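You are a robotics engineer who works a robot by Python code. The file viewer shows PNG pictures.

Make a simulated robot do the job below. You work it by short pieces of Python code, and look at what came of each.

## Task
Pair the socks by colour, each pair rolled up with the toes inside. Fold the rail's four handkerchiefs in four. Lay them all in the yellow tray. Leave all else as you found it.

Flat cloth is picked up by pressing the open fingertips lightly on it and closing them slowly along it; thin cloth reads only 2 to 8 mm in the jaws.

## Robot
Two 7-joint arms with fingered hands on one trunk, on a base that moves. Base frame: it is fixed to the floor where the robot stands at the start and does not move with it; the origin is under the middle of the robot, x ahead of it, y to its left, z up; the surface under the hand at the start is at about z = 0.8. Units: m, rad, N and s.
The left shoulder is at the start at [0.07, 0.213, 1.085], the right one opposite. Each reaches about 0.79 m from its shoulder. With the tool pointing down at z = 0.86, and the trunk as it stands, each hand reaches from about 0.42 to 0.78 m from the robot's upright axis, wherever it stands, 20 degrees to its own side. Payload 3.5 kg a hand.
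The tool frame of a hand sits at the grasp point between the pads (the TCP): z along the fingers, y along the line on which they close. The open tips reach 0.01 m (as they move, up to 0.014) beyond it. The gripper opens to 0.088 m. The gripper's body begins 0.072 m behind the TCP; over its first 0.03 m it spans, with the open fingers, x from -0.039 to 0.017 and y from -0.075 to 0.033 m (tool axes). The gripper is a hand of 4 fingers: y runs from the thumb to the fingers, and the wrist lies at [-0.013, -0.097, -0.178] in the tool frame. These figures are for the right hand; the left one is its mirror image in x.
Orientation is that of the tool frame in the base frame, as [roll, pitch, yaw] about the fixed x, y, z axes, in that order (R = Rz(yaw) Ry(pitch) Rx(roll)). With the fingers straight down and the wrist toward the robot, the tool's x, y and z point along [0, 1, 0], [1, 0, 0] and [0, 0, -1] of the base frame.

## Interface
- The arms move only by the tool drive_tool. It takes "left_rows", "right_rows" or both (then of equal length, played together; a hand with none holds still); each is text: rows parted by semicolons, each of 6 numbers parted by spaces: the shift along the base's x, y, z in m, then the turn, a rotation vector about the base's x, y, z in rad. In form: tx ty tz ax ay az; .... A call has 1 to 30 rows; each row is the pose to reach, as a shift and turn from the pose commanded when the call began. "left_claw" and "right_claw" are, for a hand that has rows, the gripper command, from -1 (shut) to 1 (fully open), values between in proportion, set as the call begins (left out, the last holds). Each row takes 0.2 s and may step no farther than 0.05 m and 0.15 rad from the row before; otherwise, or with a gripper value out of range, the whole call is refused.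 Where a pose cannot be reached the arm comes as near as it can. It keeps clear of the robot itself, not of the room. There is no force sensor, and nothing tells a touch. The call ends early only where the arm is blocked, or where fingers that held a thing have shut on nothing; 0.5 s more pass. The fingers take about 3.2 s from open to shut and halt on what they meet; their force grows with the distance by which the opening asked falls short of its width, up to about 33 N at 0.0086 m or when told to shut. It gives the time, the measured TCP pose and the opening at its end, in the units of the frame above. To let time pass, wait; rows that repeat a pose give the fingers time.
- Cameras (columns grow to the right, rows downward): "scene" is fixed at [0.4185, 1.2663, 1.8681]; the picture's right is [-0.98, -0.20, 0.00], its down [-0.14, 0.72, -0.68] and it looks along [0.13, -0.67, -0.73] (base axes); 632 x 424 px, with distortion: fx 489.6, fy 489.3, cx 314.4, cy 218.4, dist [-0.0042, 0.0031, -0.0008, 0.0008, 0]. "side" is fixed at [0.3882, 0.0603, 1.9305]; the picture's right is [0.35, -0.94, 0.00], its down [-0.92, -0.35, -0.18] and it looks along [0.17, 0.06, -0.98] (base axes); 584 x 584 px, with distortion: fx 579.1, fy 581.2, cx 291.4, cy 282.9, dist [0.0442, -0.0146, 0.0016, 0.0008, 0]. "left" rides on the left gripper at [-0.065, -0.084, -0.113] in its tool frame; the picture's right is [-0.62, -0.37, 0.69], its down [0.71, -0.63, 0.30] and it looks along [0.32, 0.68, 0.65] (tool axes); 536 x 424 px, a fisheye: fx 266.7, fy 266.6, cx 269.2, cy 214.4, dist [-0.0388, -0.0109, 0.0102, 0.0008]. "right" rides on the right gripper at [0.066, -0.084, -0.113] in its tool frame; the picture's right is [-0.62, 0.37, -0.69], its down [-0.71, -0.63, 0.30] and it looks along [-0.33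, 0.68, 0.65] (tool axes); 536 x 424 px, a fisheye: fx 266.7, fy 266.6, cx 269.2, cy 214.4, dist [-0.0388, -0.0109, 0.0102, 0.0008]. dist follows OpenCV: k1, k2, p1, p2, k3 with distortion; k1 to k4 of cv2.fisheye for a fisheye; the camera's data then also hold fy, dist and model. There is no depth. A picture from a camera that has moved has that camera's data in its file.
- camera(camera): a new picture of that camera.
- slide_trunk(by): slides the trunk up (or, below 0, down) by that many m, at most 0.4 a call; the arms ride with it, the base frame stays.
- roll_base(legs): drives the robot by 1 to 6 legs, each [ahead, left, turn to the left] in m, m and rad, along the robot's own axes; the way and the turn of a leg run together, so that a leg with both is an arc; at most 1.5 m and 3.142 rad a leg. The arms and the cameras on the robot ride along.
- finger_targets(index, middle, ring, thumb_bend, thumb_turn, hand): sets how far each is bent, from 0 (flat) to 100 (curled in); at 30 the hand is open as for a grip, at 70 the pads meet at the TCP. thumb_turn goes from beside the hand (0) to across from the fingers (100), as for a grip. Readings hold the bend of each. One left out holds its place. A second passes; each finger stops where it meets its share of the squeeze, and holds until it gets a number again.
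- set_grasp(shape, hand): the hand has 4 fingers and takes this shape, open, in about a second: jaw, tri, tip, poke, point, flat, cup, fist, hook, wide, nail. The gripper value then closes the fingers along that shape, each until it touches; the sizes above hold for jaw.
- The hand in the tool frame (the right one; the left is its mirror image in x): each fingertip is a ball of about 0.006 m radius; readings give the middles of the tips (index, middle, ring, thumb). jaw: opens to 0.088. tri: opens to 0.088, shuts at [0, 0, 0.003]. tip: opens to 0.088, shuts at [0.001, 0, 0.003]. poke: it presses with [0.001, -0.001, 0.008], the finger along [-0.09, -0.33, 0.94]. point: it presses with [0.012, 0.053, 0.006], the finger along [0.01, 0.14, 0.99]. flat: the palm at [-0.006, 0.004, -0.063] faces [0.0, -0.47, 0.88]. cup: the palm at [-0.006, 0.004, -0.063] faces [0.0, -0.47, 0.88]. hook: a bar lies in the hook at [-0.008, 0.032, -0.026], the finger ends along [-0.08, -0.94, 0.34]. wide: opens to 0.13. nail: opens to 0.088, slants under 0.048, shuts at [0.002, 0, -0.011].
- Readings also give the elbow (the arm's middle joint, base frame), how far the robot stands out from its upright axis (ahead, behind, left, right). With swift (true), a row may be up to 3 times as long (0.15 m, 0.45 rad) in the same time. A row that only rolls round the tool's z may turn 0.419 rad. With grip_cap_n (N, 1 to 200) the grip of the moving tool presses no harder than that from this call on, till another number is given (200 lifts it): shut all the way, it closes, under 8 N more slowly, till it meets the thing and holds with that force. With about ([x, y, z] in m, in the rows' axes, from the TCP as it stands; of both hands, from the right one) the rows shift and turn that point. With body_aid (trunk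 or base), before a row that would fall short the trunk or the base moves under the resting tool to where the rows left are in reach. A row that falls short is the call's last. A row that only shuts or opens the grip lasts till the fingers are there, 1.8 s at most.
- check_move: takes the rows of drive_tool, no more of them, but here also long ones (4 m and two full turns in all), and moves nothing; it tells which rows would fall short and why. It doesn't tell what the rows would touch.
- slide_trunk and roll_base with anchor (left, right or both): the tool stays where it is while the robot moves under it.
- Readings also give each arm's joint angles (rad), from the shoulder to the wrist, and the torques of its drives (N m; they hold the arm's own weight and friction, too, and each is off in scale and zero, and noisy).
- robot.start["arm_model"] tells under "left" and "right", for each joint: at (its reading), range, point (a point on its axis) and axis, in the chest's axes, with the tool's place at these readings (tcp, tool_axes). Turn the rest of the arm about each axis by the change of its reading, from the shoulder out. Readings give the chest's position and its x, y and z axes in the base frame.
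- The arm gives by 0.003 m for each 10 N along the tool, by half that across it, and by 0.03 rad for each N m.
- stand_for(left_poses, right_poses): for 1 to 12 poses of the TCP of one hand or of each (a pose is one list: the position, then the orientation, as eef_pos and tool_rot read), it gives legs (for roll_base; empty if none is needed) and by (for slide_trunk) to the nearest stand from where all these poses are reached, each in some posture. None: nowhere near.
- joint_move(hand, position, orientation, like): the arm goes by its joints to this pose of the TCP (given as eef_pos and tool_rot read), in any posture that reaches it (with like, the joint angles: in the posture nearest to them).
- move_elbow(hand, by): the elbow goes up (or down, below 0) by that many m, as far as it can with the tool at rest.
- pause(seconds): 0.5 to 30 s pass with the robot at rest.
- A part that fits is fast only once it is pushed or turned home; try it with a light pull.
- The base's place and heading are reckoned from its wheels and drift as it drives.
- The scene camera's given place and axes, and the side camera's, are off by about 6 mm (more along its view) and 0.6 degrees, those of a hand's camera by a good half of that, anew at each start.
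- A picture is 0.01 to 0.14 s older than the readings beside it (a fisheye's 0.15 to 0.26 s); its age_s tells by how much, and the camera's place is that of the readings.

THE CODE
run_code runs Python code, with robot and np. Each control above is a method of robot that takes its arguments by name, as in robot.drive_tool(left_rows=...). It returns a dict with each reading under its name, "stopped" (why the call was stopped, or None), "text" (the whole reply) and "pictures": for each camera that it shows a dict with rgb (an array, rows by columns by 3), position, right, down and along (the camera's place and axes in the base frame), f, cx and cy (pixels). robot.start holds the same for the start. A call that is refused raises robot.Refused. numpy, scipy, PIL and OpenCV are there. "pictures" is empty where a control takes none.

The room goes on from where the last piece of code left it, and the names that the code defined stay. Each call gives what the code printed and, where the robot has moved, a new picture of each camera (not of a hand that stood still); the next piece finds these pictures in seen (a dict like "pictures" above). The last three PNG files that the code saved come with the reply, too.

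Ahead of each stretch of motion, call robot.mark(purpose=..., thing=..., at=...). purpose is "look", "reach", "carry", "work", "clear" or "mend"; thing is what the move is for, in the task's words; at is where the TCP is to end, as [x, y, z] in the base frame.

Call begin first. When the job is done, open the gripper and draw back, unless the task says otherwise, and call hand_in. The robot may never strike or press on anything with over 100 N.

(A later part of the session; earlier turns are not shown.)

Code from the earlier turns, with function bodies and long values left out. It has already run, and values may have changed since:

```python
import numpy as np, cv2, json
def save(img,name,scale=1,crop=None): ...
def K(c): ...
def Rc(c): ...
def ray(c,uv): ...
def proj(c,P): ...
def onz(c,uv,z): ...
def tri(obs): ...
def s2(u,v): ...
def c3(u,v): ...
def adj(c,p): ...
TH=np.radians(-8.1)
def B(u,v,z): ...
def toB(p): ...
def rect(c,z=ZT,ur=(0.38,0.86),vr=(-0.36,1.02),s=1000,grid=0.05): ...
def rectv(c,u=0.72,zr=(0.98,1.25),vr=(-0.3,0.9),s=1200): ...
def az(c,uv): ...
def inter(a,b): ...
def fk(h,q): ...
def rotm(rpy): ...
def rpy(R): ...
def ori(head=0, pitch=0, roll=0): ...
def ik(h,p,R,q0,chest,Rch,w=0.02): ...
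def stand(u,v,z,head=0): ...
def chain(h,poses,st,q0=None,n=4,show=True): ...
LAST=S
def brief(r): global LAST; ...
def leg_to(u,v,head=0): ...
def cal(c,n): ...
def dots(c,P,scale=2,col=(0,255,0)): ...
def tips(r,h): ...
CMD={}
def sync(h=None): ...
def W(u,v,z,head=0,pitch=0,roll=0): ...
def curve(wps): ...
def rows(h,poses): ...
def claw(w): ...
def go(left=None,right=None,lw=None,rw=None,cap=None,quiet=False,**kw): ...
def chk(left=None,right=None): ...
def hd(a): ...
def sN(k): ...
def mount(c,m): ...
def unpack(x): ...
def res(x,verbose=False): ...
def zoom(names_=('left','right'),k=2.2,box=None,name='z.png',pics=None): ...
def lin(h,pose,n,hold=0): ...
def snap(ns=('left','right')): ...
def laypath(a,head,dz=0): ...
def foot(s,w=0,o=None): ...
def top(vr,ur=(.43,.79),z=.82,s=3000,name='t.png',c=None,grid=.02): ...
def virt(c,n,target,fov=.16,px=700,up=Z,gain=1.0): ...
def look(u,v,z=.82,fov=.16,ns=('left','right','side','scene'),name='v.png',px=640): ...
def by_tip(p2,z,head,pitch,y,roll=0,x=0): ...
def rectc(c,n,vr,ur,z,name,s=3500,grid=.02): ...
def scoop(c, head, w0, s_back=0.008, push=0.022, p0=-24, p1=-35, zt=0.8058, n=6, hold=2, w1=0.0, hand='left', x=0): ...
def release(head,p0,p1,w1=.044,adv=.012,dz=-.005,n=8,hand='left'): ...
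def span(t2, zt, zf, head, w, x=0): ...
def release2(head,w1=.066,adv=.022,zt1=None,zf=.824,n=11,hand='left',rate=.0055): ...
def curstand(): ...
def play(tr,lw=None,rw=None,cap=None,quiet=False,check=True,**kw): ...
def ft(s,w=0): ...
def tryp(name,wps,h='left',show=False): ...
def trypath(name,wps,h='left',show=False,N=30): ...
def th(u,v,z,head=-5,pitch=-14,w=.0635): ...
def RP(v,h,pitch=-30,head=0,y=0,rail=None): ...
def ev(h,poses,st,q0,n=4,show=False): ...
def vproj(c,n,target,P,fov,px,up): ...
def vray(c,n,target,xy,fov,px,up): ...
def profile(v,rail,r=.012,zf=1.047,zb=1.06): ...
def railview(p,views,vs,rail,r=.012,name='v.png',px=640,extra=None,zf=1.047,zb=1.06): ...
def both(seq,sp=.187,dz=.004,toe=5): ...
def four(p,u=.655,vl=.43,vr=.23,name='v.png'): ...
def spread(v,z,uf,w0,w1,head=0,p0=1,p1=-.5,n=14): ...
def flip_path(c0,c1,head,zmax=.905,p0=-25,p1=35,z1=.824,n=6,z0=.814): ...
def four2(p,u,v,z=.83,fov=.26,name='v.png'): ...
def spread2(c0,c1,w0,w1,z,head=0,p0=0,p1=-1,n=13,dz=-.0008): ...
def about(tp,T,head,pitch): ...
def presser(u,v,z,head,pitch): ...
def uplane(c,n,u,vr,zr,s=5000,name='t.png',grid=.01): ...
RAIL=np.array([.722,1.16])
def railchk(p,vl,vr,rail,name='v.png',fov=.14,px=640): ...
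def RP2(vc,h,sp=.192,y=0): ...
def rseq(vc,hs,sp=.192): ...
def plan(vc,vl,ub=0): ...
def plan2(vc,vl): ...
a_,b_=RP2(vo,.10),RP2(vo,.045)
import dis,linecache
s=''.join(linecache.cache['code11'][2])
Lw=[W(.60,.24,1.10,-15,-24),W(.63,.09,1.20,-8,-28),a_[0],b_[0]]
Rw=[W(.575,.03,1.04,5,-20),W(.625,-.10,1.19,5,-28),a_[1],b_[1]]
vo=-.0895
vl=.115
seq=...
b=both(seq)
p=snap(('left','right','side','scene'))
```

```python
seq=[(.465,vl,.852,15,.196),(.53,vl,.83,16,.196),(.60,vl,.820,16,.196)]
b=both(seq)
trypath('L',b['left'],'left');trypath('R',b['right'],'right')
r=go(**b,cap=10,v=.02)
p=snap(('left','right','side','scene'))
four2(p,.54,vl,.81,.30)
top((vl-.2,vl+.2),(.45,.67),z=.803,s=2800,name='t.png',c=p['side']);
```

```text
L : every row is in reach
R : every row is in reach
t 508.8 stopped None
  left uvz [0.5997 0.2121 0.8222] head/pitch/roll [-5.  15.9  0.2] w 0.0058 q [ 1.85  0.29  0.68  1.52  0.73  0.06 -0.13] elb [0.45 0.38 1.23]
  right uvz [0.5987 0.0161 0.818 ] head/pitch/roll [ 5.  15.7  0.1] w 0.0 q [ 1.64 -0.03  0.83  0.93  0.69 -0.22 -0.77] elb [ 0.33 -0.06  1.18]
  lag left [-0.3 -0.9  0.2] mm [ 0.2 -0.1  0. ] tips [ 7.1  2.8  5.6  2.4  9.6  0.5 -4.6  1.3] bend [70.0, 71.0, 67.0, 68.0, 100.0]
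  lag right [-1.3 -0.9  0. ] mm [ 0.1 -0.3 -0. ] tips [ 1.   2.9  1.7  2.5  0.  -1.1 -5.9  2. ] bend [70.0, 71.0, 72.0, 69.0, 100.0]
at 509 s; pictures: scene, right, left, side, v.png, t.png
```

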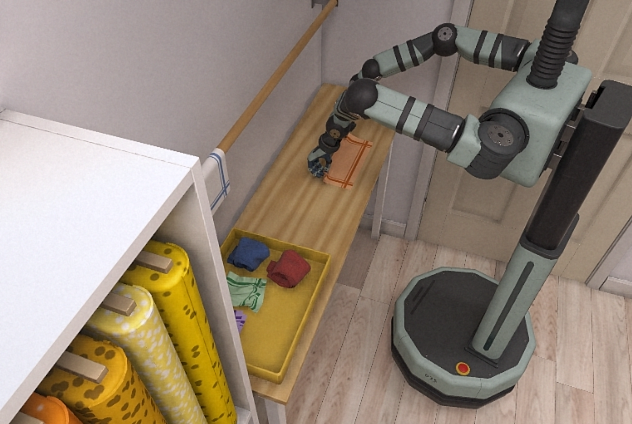

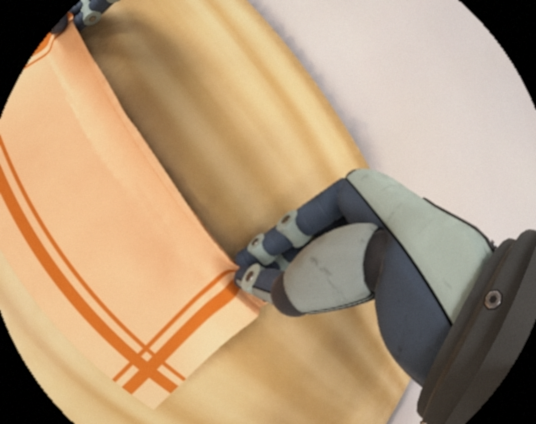

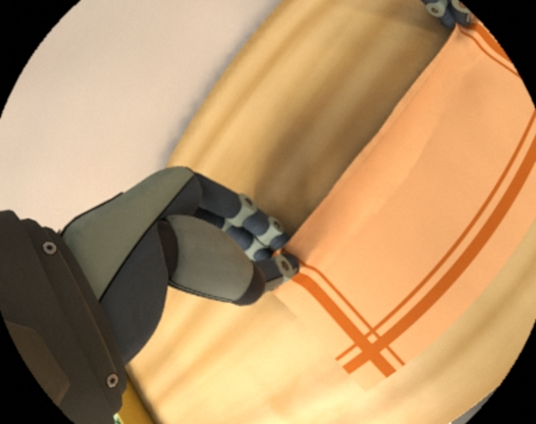

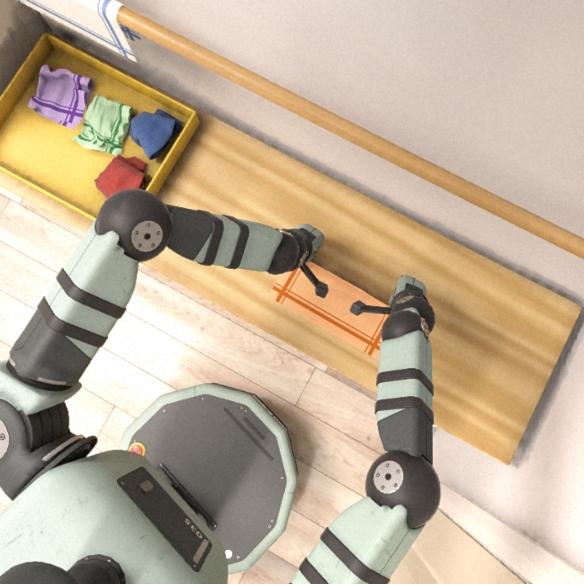

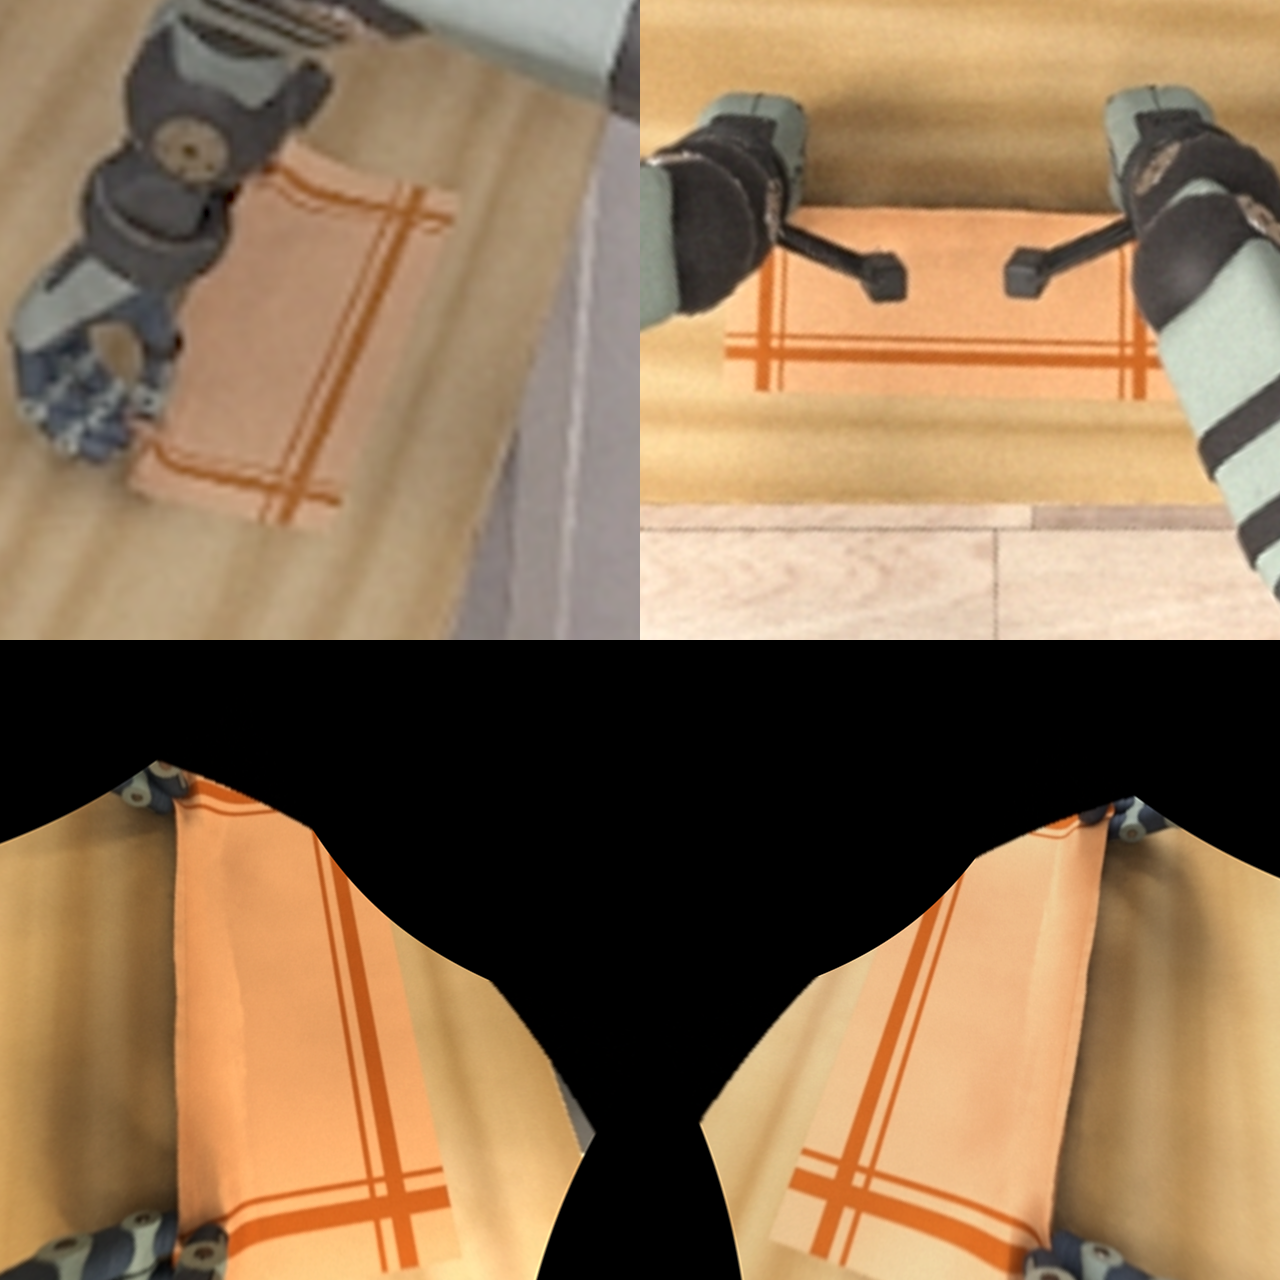

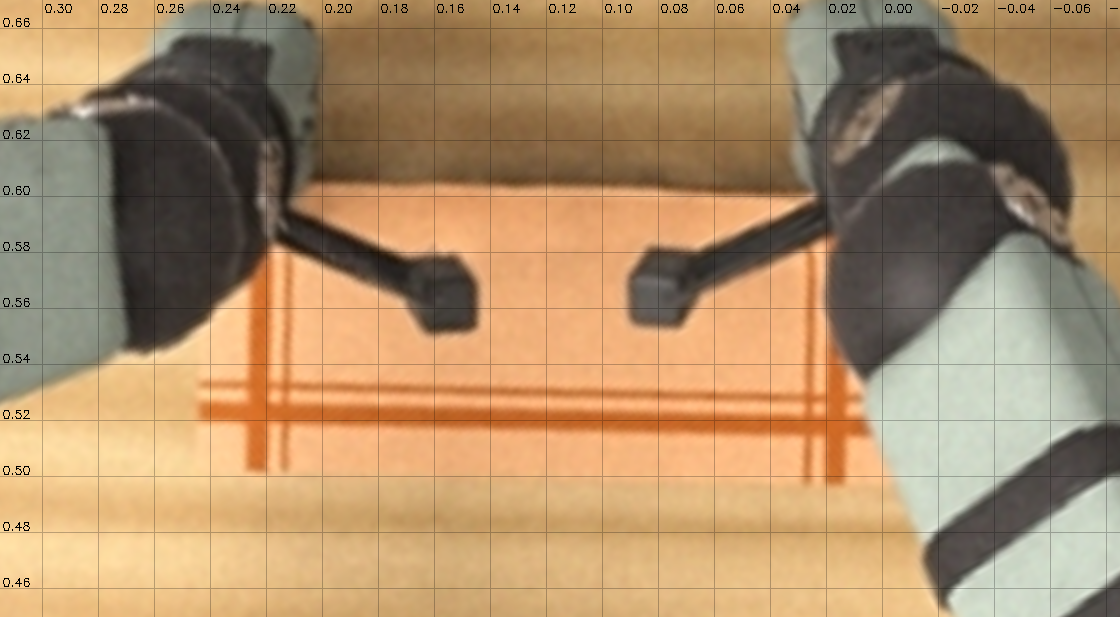

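```python
robot.mark(purpose='clear',thing='orange handkerchief',at=W(.61,vl+.1,.86)[0].tolist())
tl=release(-5,16,0,w1=.026,adv=.003,dz=-.009,n=5,hand='left'); tr_=release(5,16,0,w1=.026,adv=.003,dz=-.008,n=5,hand='right')
r=play({'left':tl,'right':tr_},lw=.026,rw=.026,cap=10,quiet=True)
Lw=[W(.612,vl+.098,.845,-8,-3),W(.585,vl+.07,.885,-45,-4),W(.555,vl+.015,.875,-85,-2),W(.553,vl,.855,-90,-1)]
Rw=[W(.612,vl-.099,.842,5,-3),W(.61,vl-.135,.88,3,-8),W(.605,vl-.165,.91,0,-12),W(.60,vl-.175,.92,0,-14)]
trypath('L',Lw,'left');trypath('R',Rw,'right',show=True)
robot.mark(purpose='reach',thing='orange handkerchief',at=W(.553,vl,.812)[0].tolist())
r=go(left=Lw,right=Rw,lw=.06,rw=.042,cap=10)
p=snap(('left','right','side','scene'))
four2(p,.55,vl,.81,.30)
top((vl-.2,vl+.2),(.45,.67),z=.803,s=2800,name='t.png',c=p['side']);
rectc(p['left'],'left',(vl-.15,vl+.15),(.47,.63),.803,'s.png',s=3800)
```

```text
L : every row is in reach
R : every row is in reach
right [0.612 0.016 0.842] err 0.0001 [ 1.7   0.17  0.89  1.31  0.48  0.24 -0.76] elbow [ 0.31 -0.12  1.19] wrist [ 0.51 -0.01  1.01]
right [ 0.61 -0.02  0.88] err 0.0000 [ 1.79  0.31  0.88  1.46  0.43  0.32 -0.77] elbow [ 0.29 -0.16  1.22] wrist [ 0.49 -0.04  1.04]
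right [ 0.605 -0.05   0.91 ] err 0.0002 [ 1.85  0.41  0.87  1.57  0.42  0.39 -0.76] elbow [ 0.27 -0.18  1.23] wrist [ 0.47 -0.06  1.06]
right [ 0.6  -0.06  0.92] err 0.0001 [ 1.88  0.46  0.86  1.63  0.39  0.42 -0.79] elbow [ 0.26 -0.19  1.24] wrist [ 0.46 -0.07  1.07]
t 514.8 stopped None
  left uvz [0.5522 0.1132 0.8551] head/pitch/roll [-90.   -1.1   0. ] w 0.0611 q [ 1.9   0.28  0.51  1.52 -0.09 -0.3  -1.37] elb [0.44 0.38 1.24]
  right uvz [ 0.5993 -0.0617  0.9199] head/pitch/roll [ -0.  -14.2   0.2] w 0.041 q [ 1.88  0.48  0.86  1.64  0.38  0.43 -0.79] elb [ 0.25 -0.2   1.24]
  lag left [-0.8 -1.8  0.1] mm [-0.1 -0.   0. ] tips [ 35.8   4.   36.2   3.5  36.7   1.2 -37.7   3.5] bend [42.0, 43.0, 42.0, 43.0, 99.0]
  lag right [-0.7 -1.7 -0.1] mm [ 0.2 -0.2 -0. ] tips [ 27.2   2.9  27.5   3.   29.   -0.8 -27.1   3.4] bend [51.0, 51.0, 51.0, 52.0, 100.0]
at 515 s; pictures: scene, right, left, side, v.png, t.png, s.png
```

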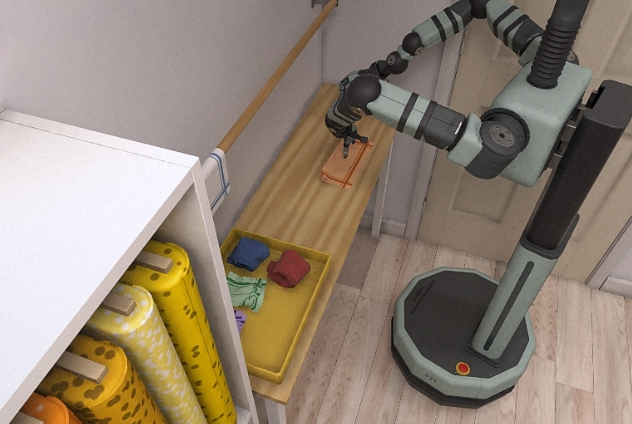

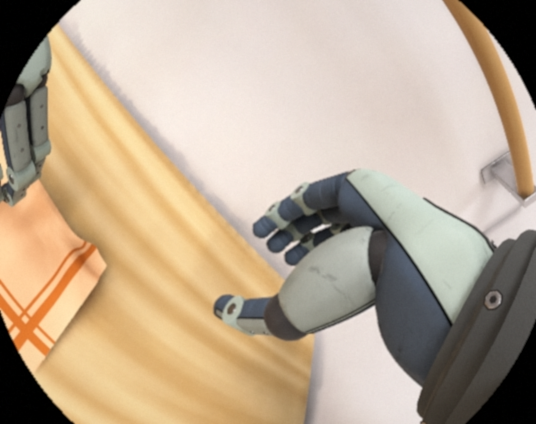

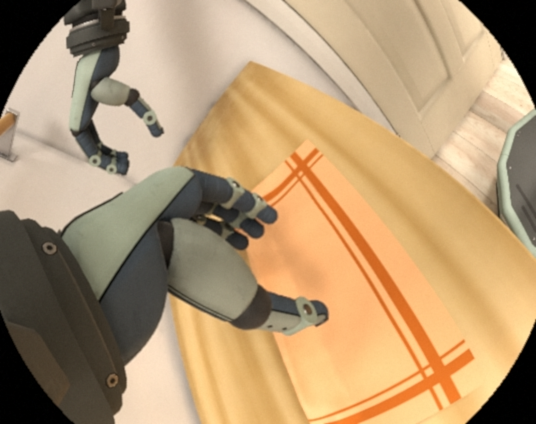

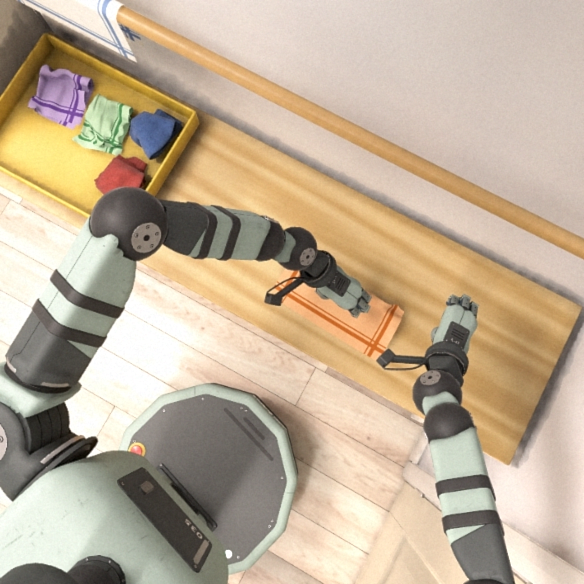

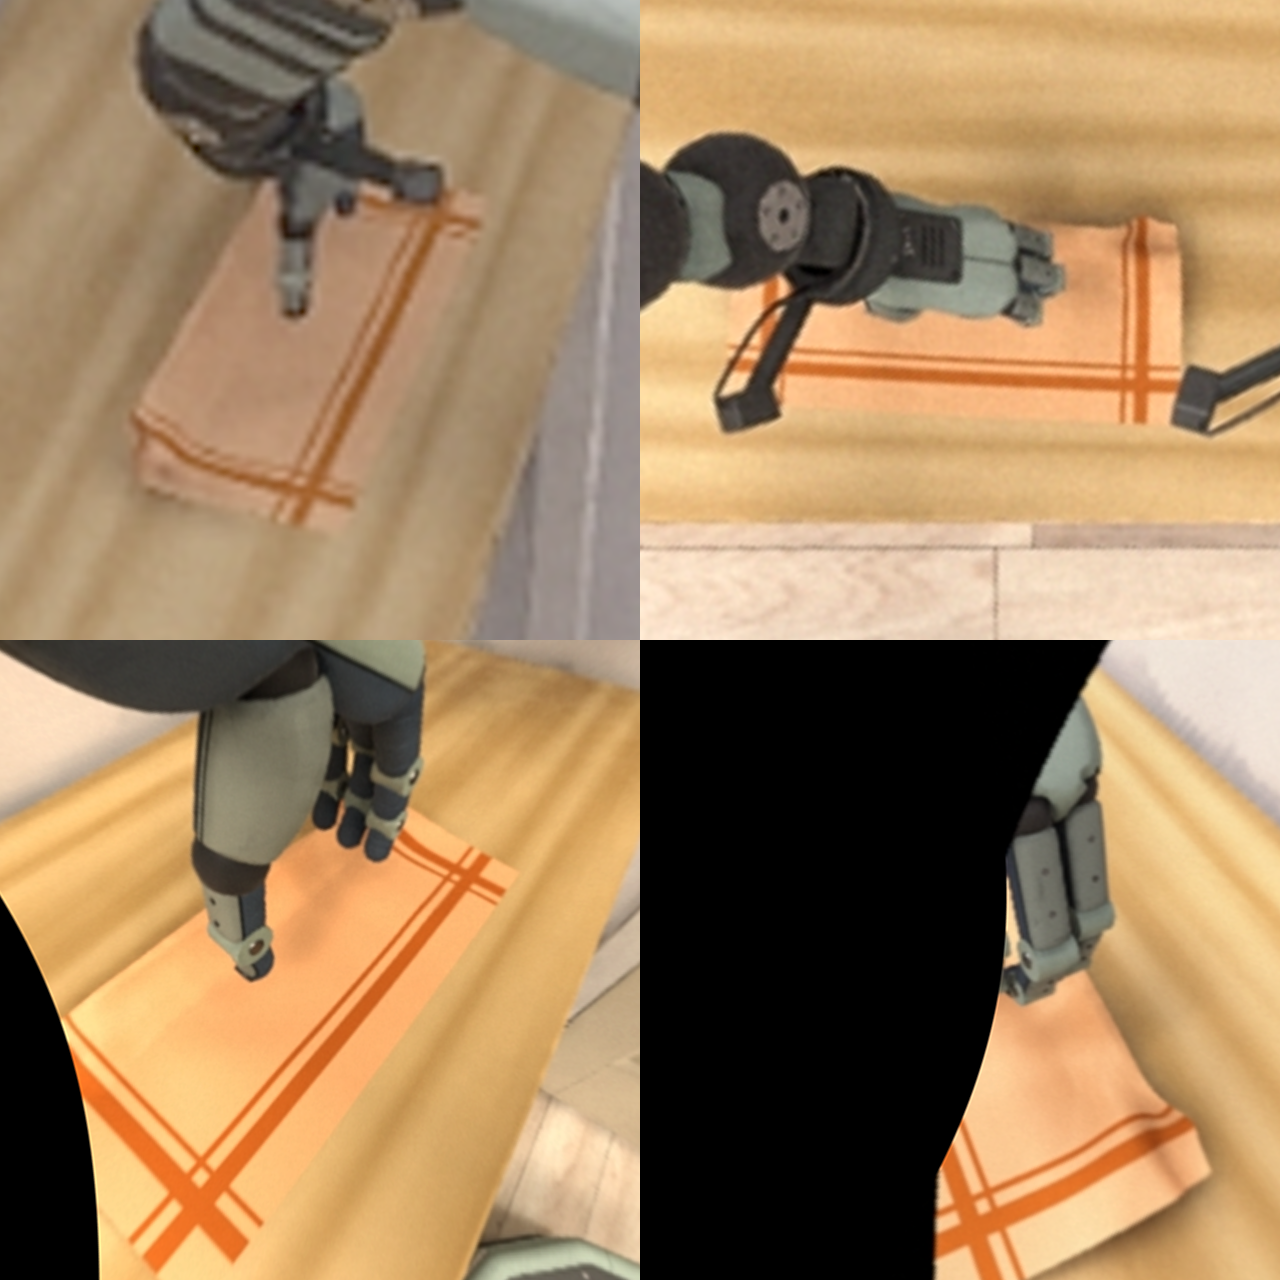

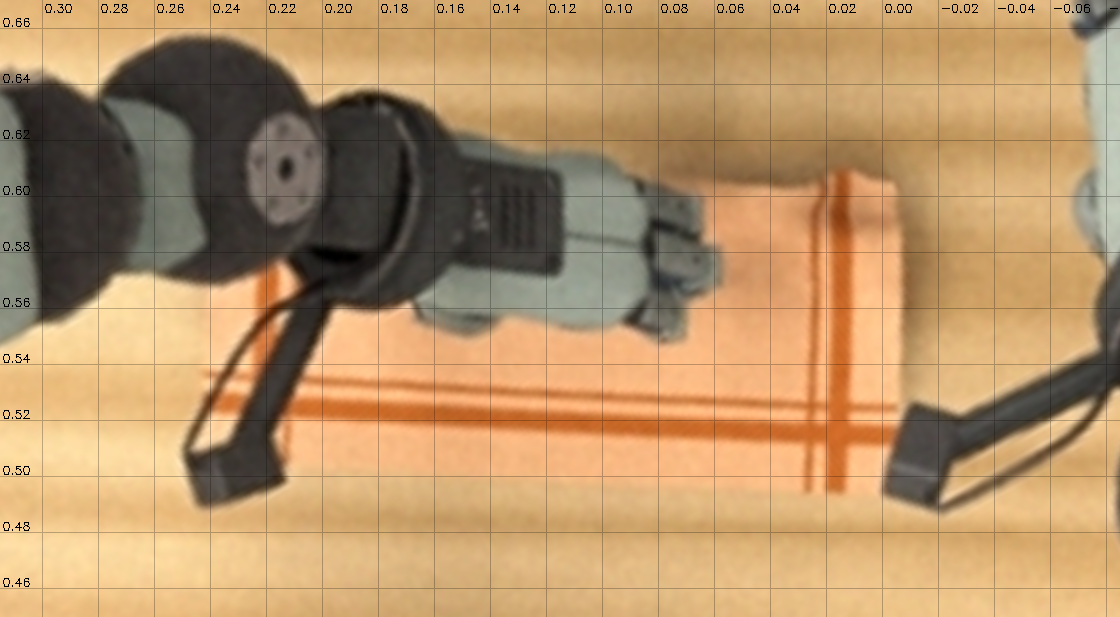

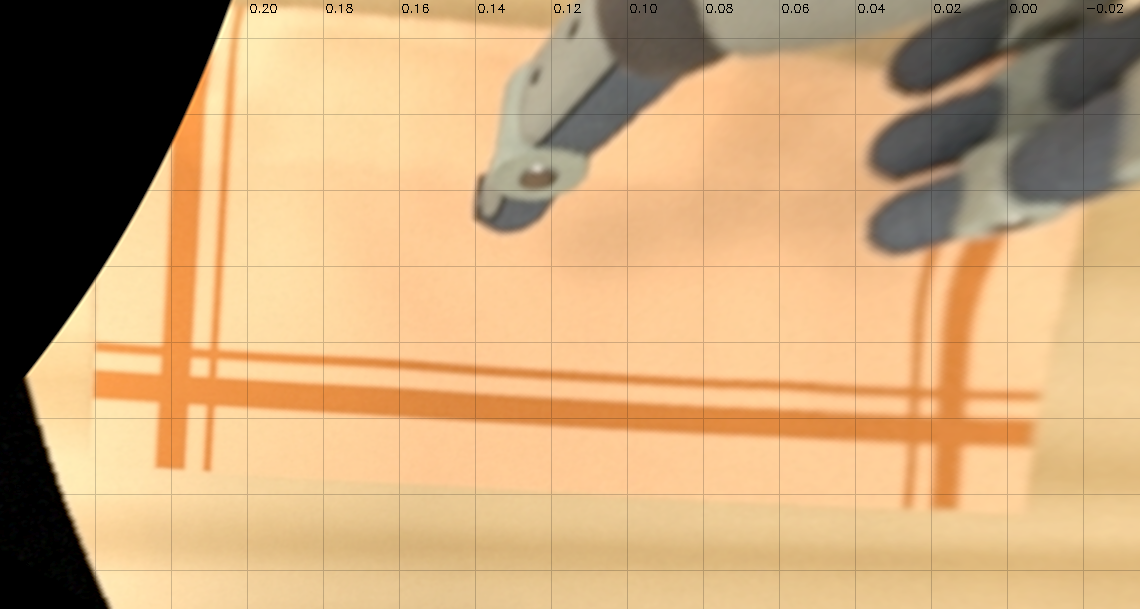

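```python
g=W(.555,.1165,.8092,-93,-1)
r=go(left=[W(.555,.1165,.822,-93,-1),g],cap=10,v=.015,quiet=True)
print('lag',np.round(toB(np.array(r['left_eef_pos'])-CMD['left'][0])*1000,1))
robot.mark(purpose='work',thing='orange handkerchief',at=g[0].tolist())
r=play({'left':lin('left',W(.555,.1165,.8095,-93,-1),1,11)},lw=0,cap=10)
print(np.round(toB(tips(r,'left')),4))
p=snap(('left','right','side','scene'))
four2(p,.555,.115,.81,.24)
```

```text
lag [-0.9 -2.1  1.9]
t 521.4 stopped None
  left uvz [0.5537 0.1143 0.8117] head/pitch/roll [-92.8  -0.9   0. ] w 0.0 q [ 1.78  0.25  0.48  1.4  -0.14 -0.33 -1.43] elb [0.45 0.37 1.21]
  right uvz [ 0.5988 -0.0611  0.9206] head/pitch/roll [ -0.  -14.2   0.2] w 0.041 q [ 1.88  0.48  0.86  1.64  0.38  0.43 -0.79] elb [ 0.26 -0.19  1.24]
  lag left [-1.3 -2.2  2.2] mm [ 0.1 -0.   0.2] tips [ -0.6   2.3  -2.    3.5  -2.3   1.9 -13.    3.2] bend [71.0, 72.0, 72.0, 67.0, 100.0]
[[0.5523 0.1149 0.8094]
 [0.5633 0.1157 0.8082]
 [0.5777 0.1154 0.8098]
 [0.555  0.1272 0.8083]]
at 521 s; pictures: scene, left, side, v.png
```

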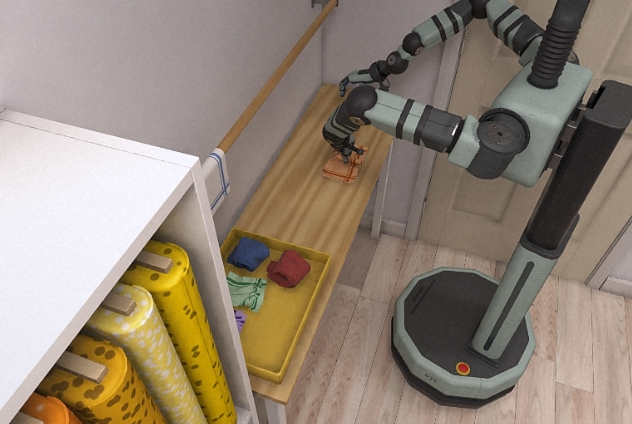

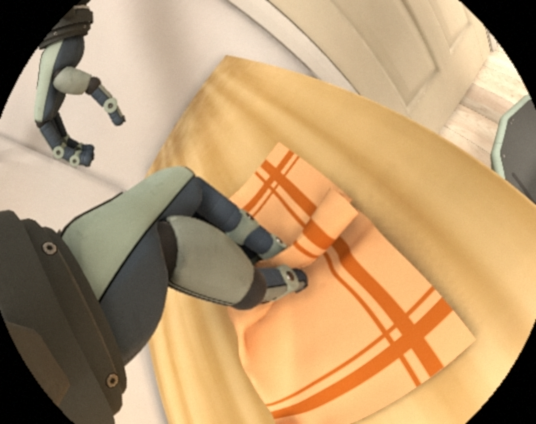

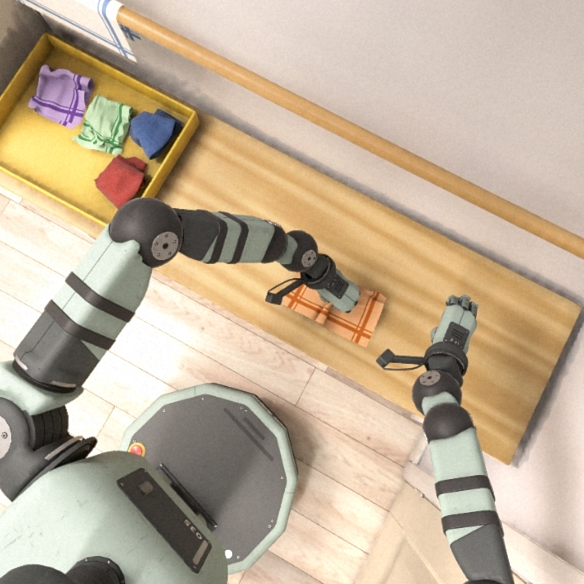

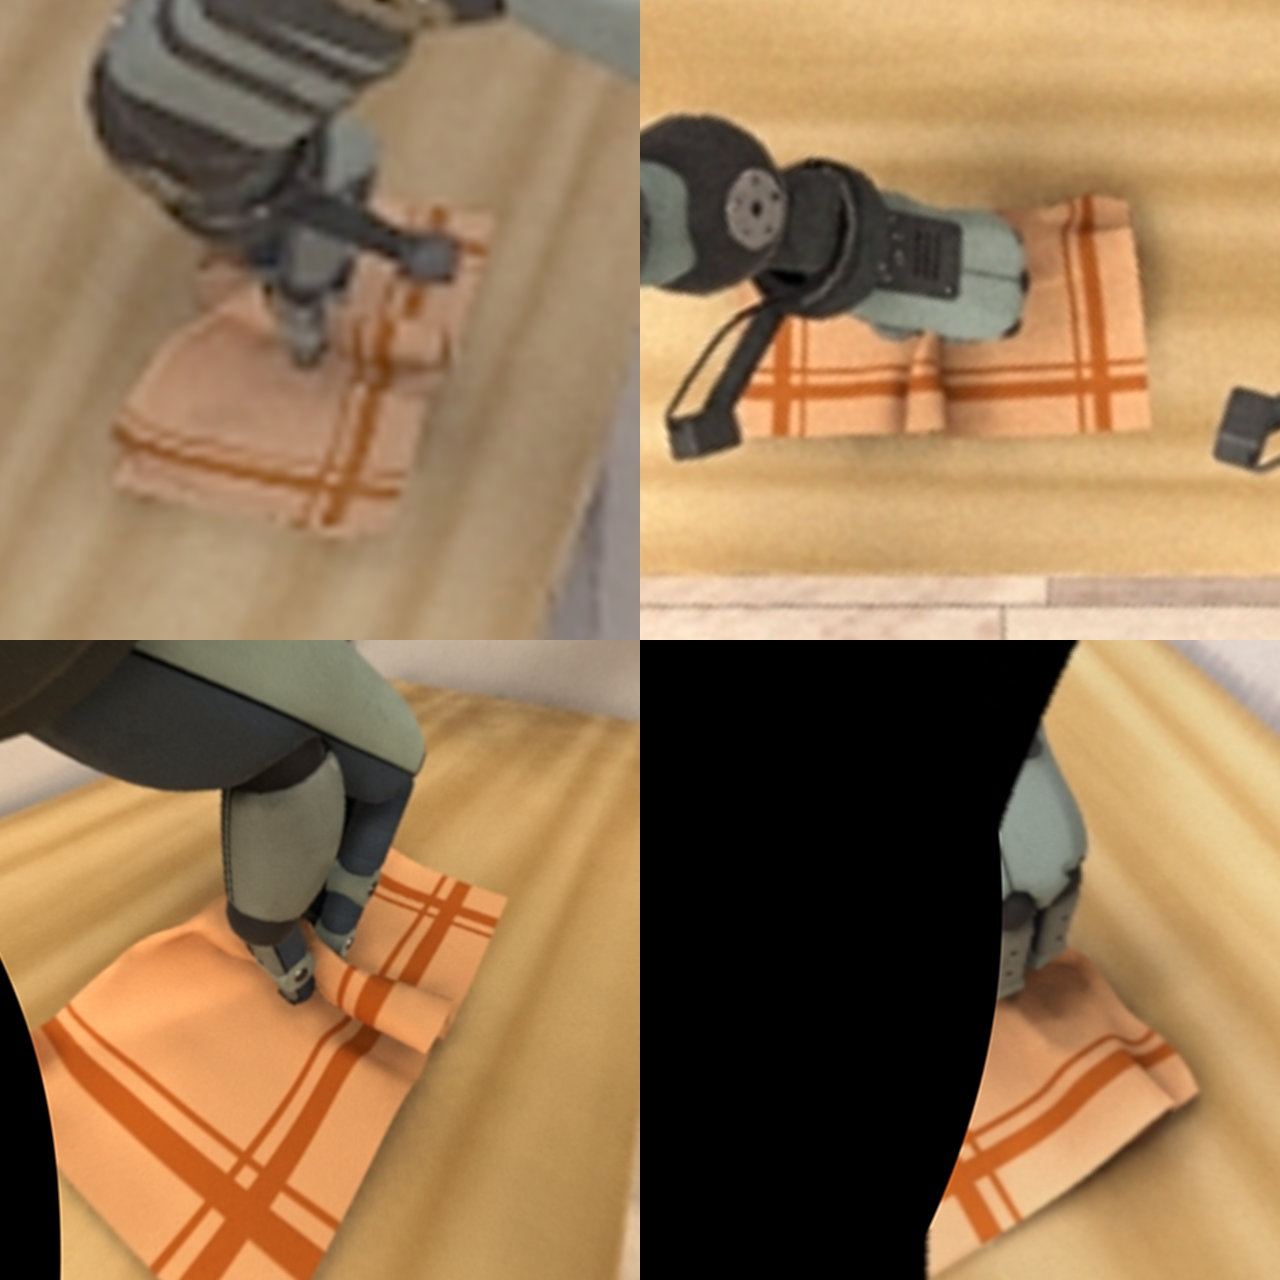

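```python
robot.mark(purpose='carry',thing='orange handkerchief',at=W(.58,.825,.822)[0].tolist())
r=go(left=[W(.555,.118,.86,-93,-1),W(.545,.14,.925,-85,-1),W(.52,.20,.96,-65,-2)],cap=10,v=.02)
p=snap(('left','right','side','scene'))
four2(p,.52,.20,.92,.26)
vw=.722
def planw(vc,vl):
    pre=[RP2(vc,.10),RP2(vc,.004)]
    seq=[(.668,vc,1.245,-30),(.612,vc-.03,1.235,-28),(.53,(vc+vl)/2,1.10,-16),(.455,vl+.01,.975,2),(.425,vl,.945,11),(.415,vl,.912,15),(.42,vl,.885,15),(.465,vl,.852,15),(.60,vl,.82,16)]
    b=both(seq,sp=.195)
    L=[W(.60,vc+.09,1.15,-5,-25)]+[q[0] for q in pre]+b['left']+[W(.585,vl+.07,.885,-45,-4),W(.558,vl,.81,-90,-1),W(.545,vl+.02,.93,-85,-1),W(.42,.70,.92,0,10),W(.40,.705,.885,0,18),W(.58,.705,.825,0,15)]
    R_=[W(.60,vc-.15,1.15,5,-25)]+[q[1] for q in pre]+b['right']
    return L,R_
for (ub,vb,hb,vl) in [(.03,.45,0,.385),(.03,.50,0,.385),(.02,.47,5,.385),(.02,.52,0,.385),(.02,.55,0,.385),(.02,.55,-5,.385)]:
    st=stand(ub,vb,1.174,hb); L,R_=planw(vw,vl)
    print((ub,vb,hb,vl)); print('  L',ev('left',L,st,[2.26,.6,-.1,1.8,0,0,-.6])[0]); print('  R',ev('right',R_,st,LAST['right_joint angles'])[0])
```

```text
t 524.7 stopped None
  left uvz [0.5191 0.1983 0.9602] head/pitch/roll [-64.9  -2.   -0.1] w 0.0 q [ 2.38  0.58  0.44  2.09  0.13  0.02 -1.06] elb [0.39 0.49 1.34]
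  right uvz [ 0.5991 -0.0608  0.9205] head/pitch/roll [  0.1 -14.2   0.2] w 0.041 q [ 1.88  0.48  0.86  1.64  0.38  0.43 -0.79] elb [ 0.25 -0.19  1.24]
  lag left [-0.9 -1.7  0.2] mm [-0.   0.1  0.1] tips [ -0.6   2.3  -2.    3.5  -2.3   1.9 -13.    3.2] bend [71.0, 72.0, 72.0, 67.0, 100.0]
(0.03, 0.45, 0, 0.385)
  L err 0.000 margin [0.04 0.17 0.45 0.16 0.03 0.05 0.03 0.03 0.03 0.03 0.03 0.08 0.17 0.13 0.12 0.13 0.19 0.35] elbow v 0.54..0.83 z 1.17..1.45 u<0.38
  R err 0.116 margin [0.19 0.03 0.03 0.03 0.03 0.03 0.12 0.13 0.17 0.22 0.35 0.53] elbow v 0.05..0.37 z 1.02..1.34 u<0.37
(0.03, 0.5, 0, 0.385)
  L err 0.000 margin [0.05 0.16 0.43 0.15 0.03 0.19 0.27 0.24 0.22 0.18 0.17 0.11 0.28 0.13 0.21 0.11 0.16 0.47] elbow v 0.62..0.90 z 1.16..1.42 u<0.38
  R err 0.000 margin [0.27 0.07 0.03 0.09 0.18 0.04 0.14 0.15 0.19 0.24 0.39 0.55] elbow v 0.05..0.42 z 1.16..1.36 u<0.36
(0.02, 0.47, 5, 0.385)
  L err 0.000 margin [0.2  0.31 0.58 0.31 0.11 0.14 0.12 0.1  0.07 0.03 0.03 0.03 0.2  0.07 0.12 0.22 0.28 0.36] elbow v 0.59..0.84 z 1.12..1.44 u<0.35
  R err 0.000 margin [0.22 0.05 0.03 0.08 0.06 0.03 0.11 0.11 0.15 0.21 0.4  0.57] elbow v 0.05..0.42 z 1.17..1.35 u<0.37
(0.02, 0.52, 0, 0.385)
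  L err 0.000 margin [0.1  0.19 0.46 0.19 0.03 0.16 0.16 0.14 0.11 0.08 0.06 0.03 0.2  0.07 0.12 0.15 0.2  0.37] elbow v 0.62..0.88 z 1.13..1.44 u<0.37
  R err 0.000 margin [0.3  0.14 0.07 0.14 0.29 0.21 0.19 0.2  0.23 0.28 0.51 0.67] elbow v 0.07..0.43 z 1.18..1.38 u<0.35
(0.02, 0.55, 0, 0.385)
  L err 0.002 margin [0.11 0.19 0.45 0.19 0.03 0.15 0.04 0.03 0.03 0.03 0.03 0.03 0.42 0.03 0.27 0.17 0.23 0.7 ] elbow v 0.63..0.88 z 1.11..1.45 u<0.38
  R err 0.000 margin [0.33 0.26 0.21 0.26 0.31 0.26 0.21 0.22 0.25 0.3  0.53 0.71] elbow v 0.08..0.42 z 1.18..1.38 u<0.35
(0.02, 0.55, -5, 0.385)
  L err 0.008 margin [0.03 0.1  0.36 0.09 0.03 0.03 0.03 0.03 0.03 0.03 0.03 0.03 0.15 0.08 0.1  0.09 0.14 0.31] elbow v 0.61..0.85 z 1.13..1.46 u<0.38
  R err 0.000 margin [0.38 0.13 0.05 0.13 0.34 0.31 0.28 0.29 0.33 0.37 0.59 0.7 ] elbow v 0.09..0.44 z 1.17..1.38 u<0.34
at 525 s; pictures: scene, left, side, v.png
```

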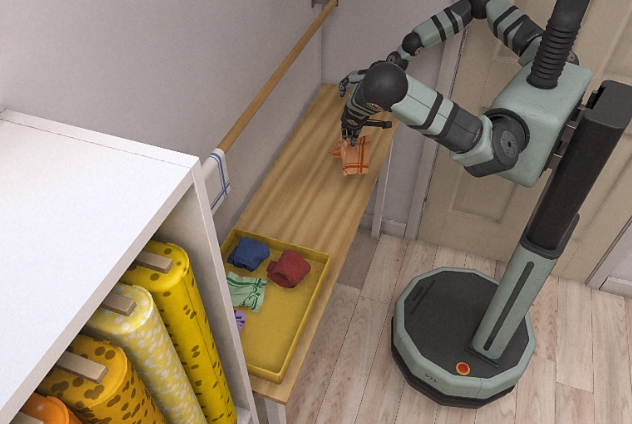

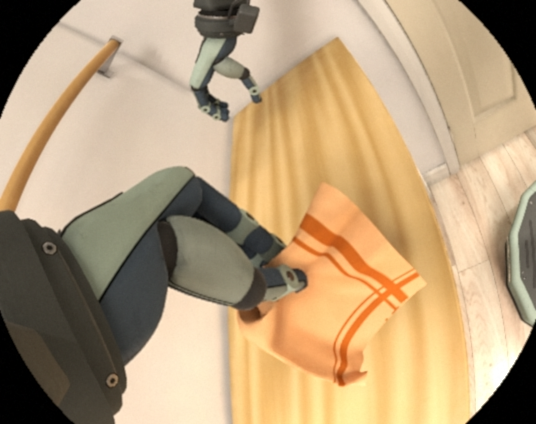

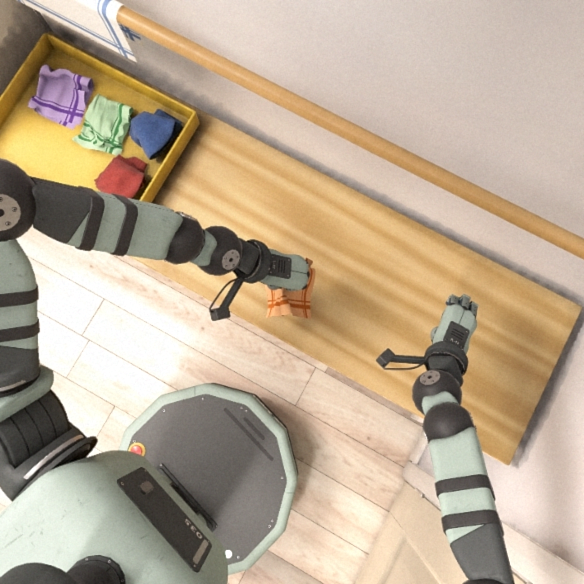

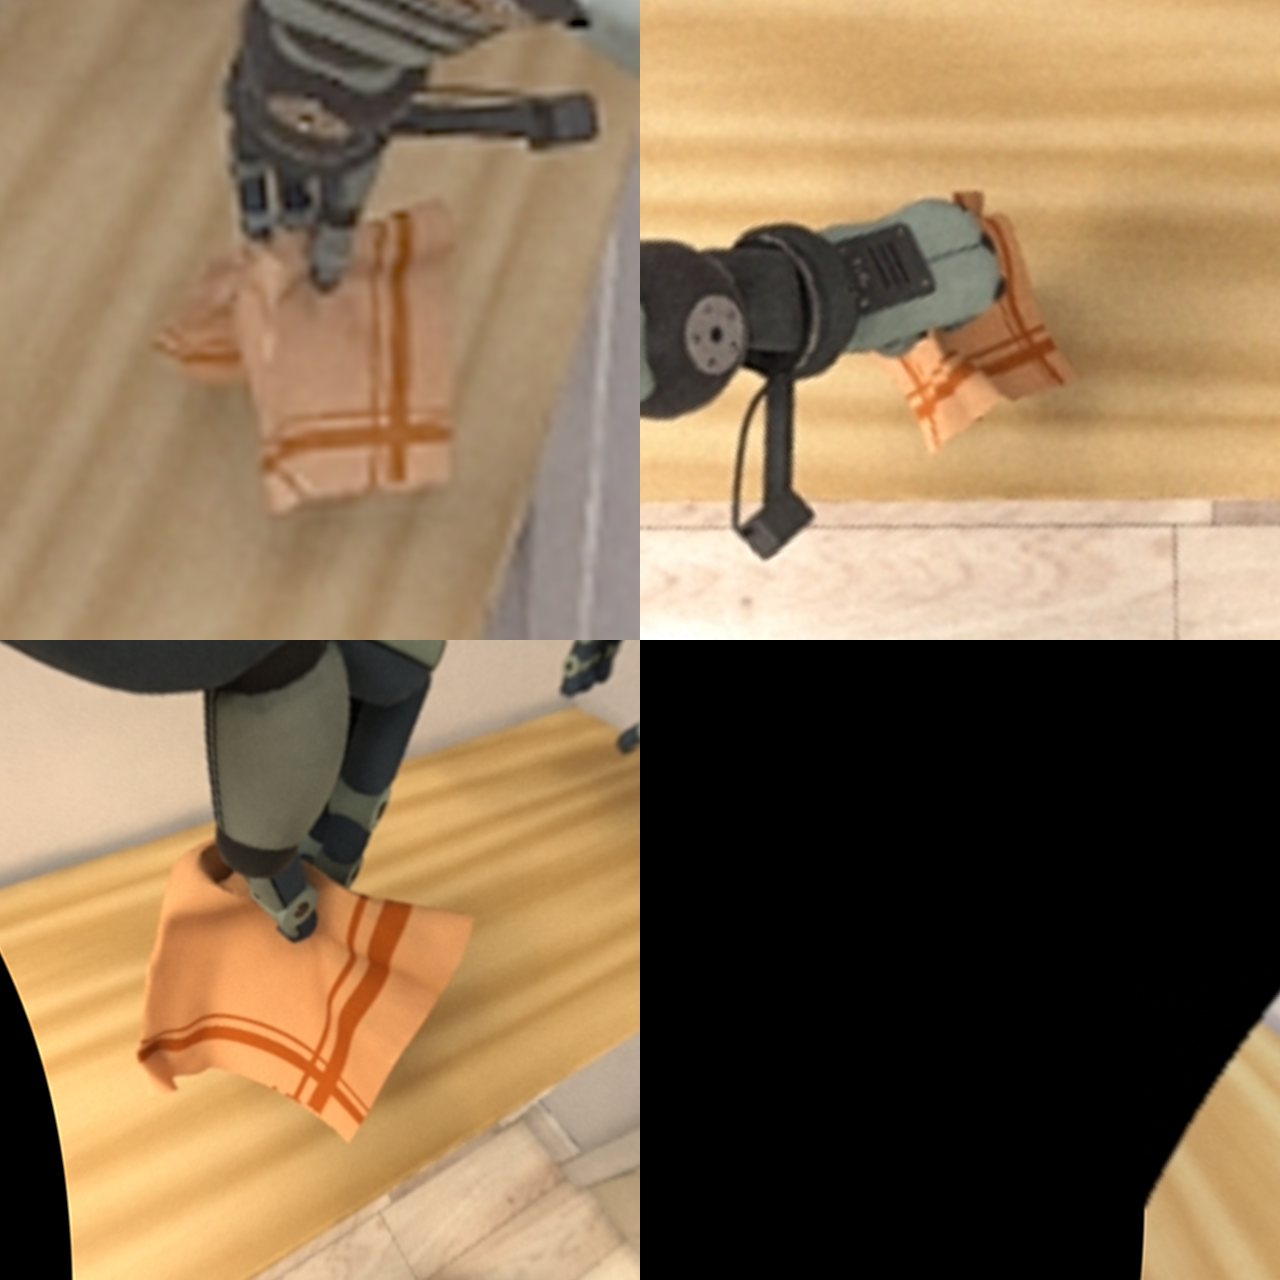

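```python
r=robot.roll_base(legs=[leg_to(.02,.51,0)]); brief(r); sync()
print(r['stopped'])
x,y,a=LAST['robot x, y, heading']; print(toB([x,y,0]), np.degrees(a-TH), LAST['chest position'])
p=snap(('left','right','side','scene'))
T=toB(CMD['left'][0])
four2(p,T[0],T[1],.90,.30)
```

```text
t 527.7 stopped None
  left uvz [0.4972 0.6325 0.9605] head/pitch/roll [-48.3  -1.9  -0.1] w 0.0 q [ 2.38  0.58  0.44  2.09  0.13  0.01 -1.07] elb [0.29 0.87 1.34]
  right uvz [0.6484 0.4065 0.9204] head/pitch/roll [ 16.6 -14.2   0.1] w 0.041 q [ 1.88  0.48  0.86  1.64  0.38  0.43 -0.79] elb [0.36 0.18 1.24]
None
[0.0211 0.5058 0.    ] -0.20788802939693596 [0.0972, 0.4988, 1.1738]
at 528 s; pictures: scene, right, left, side, v.png
```

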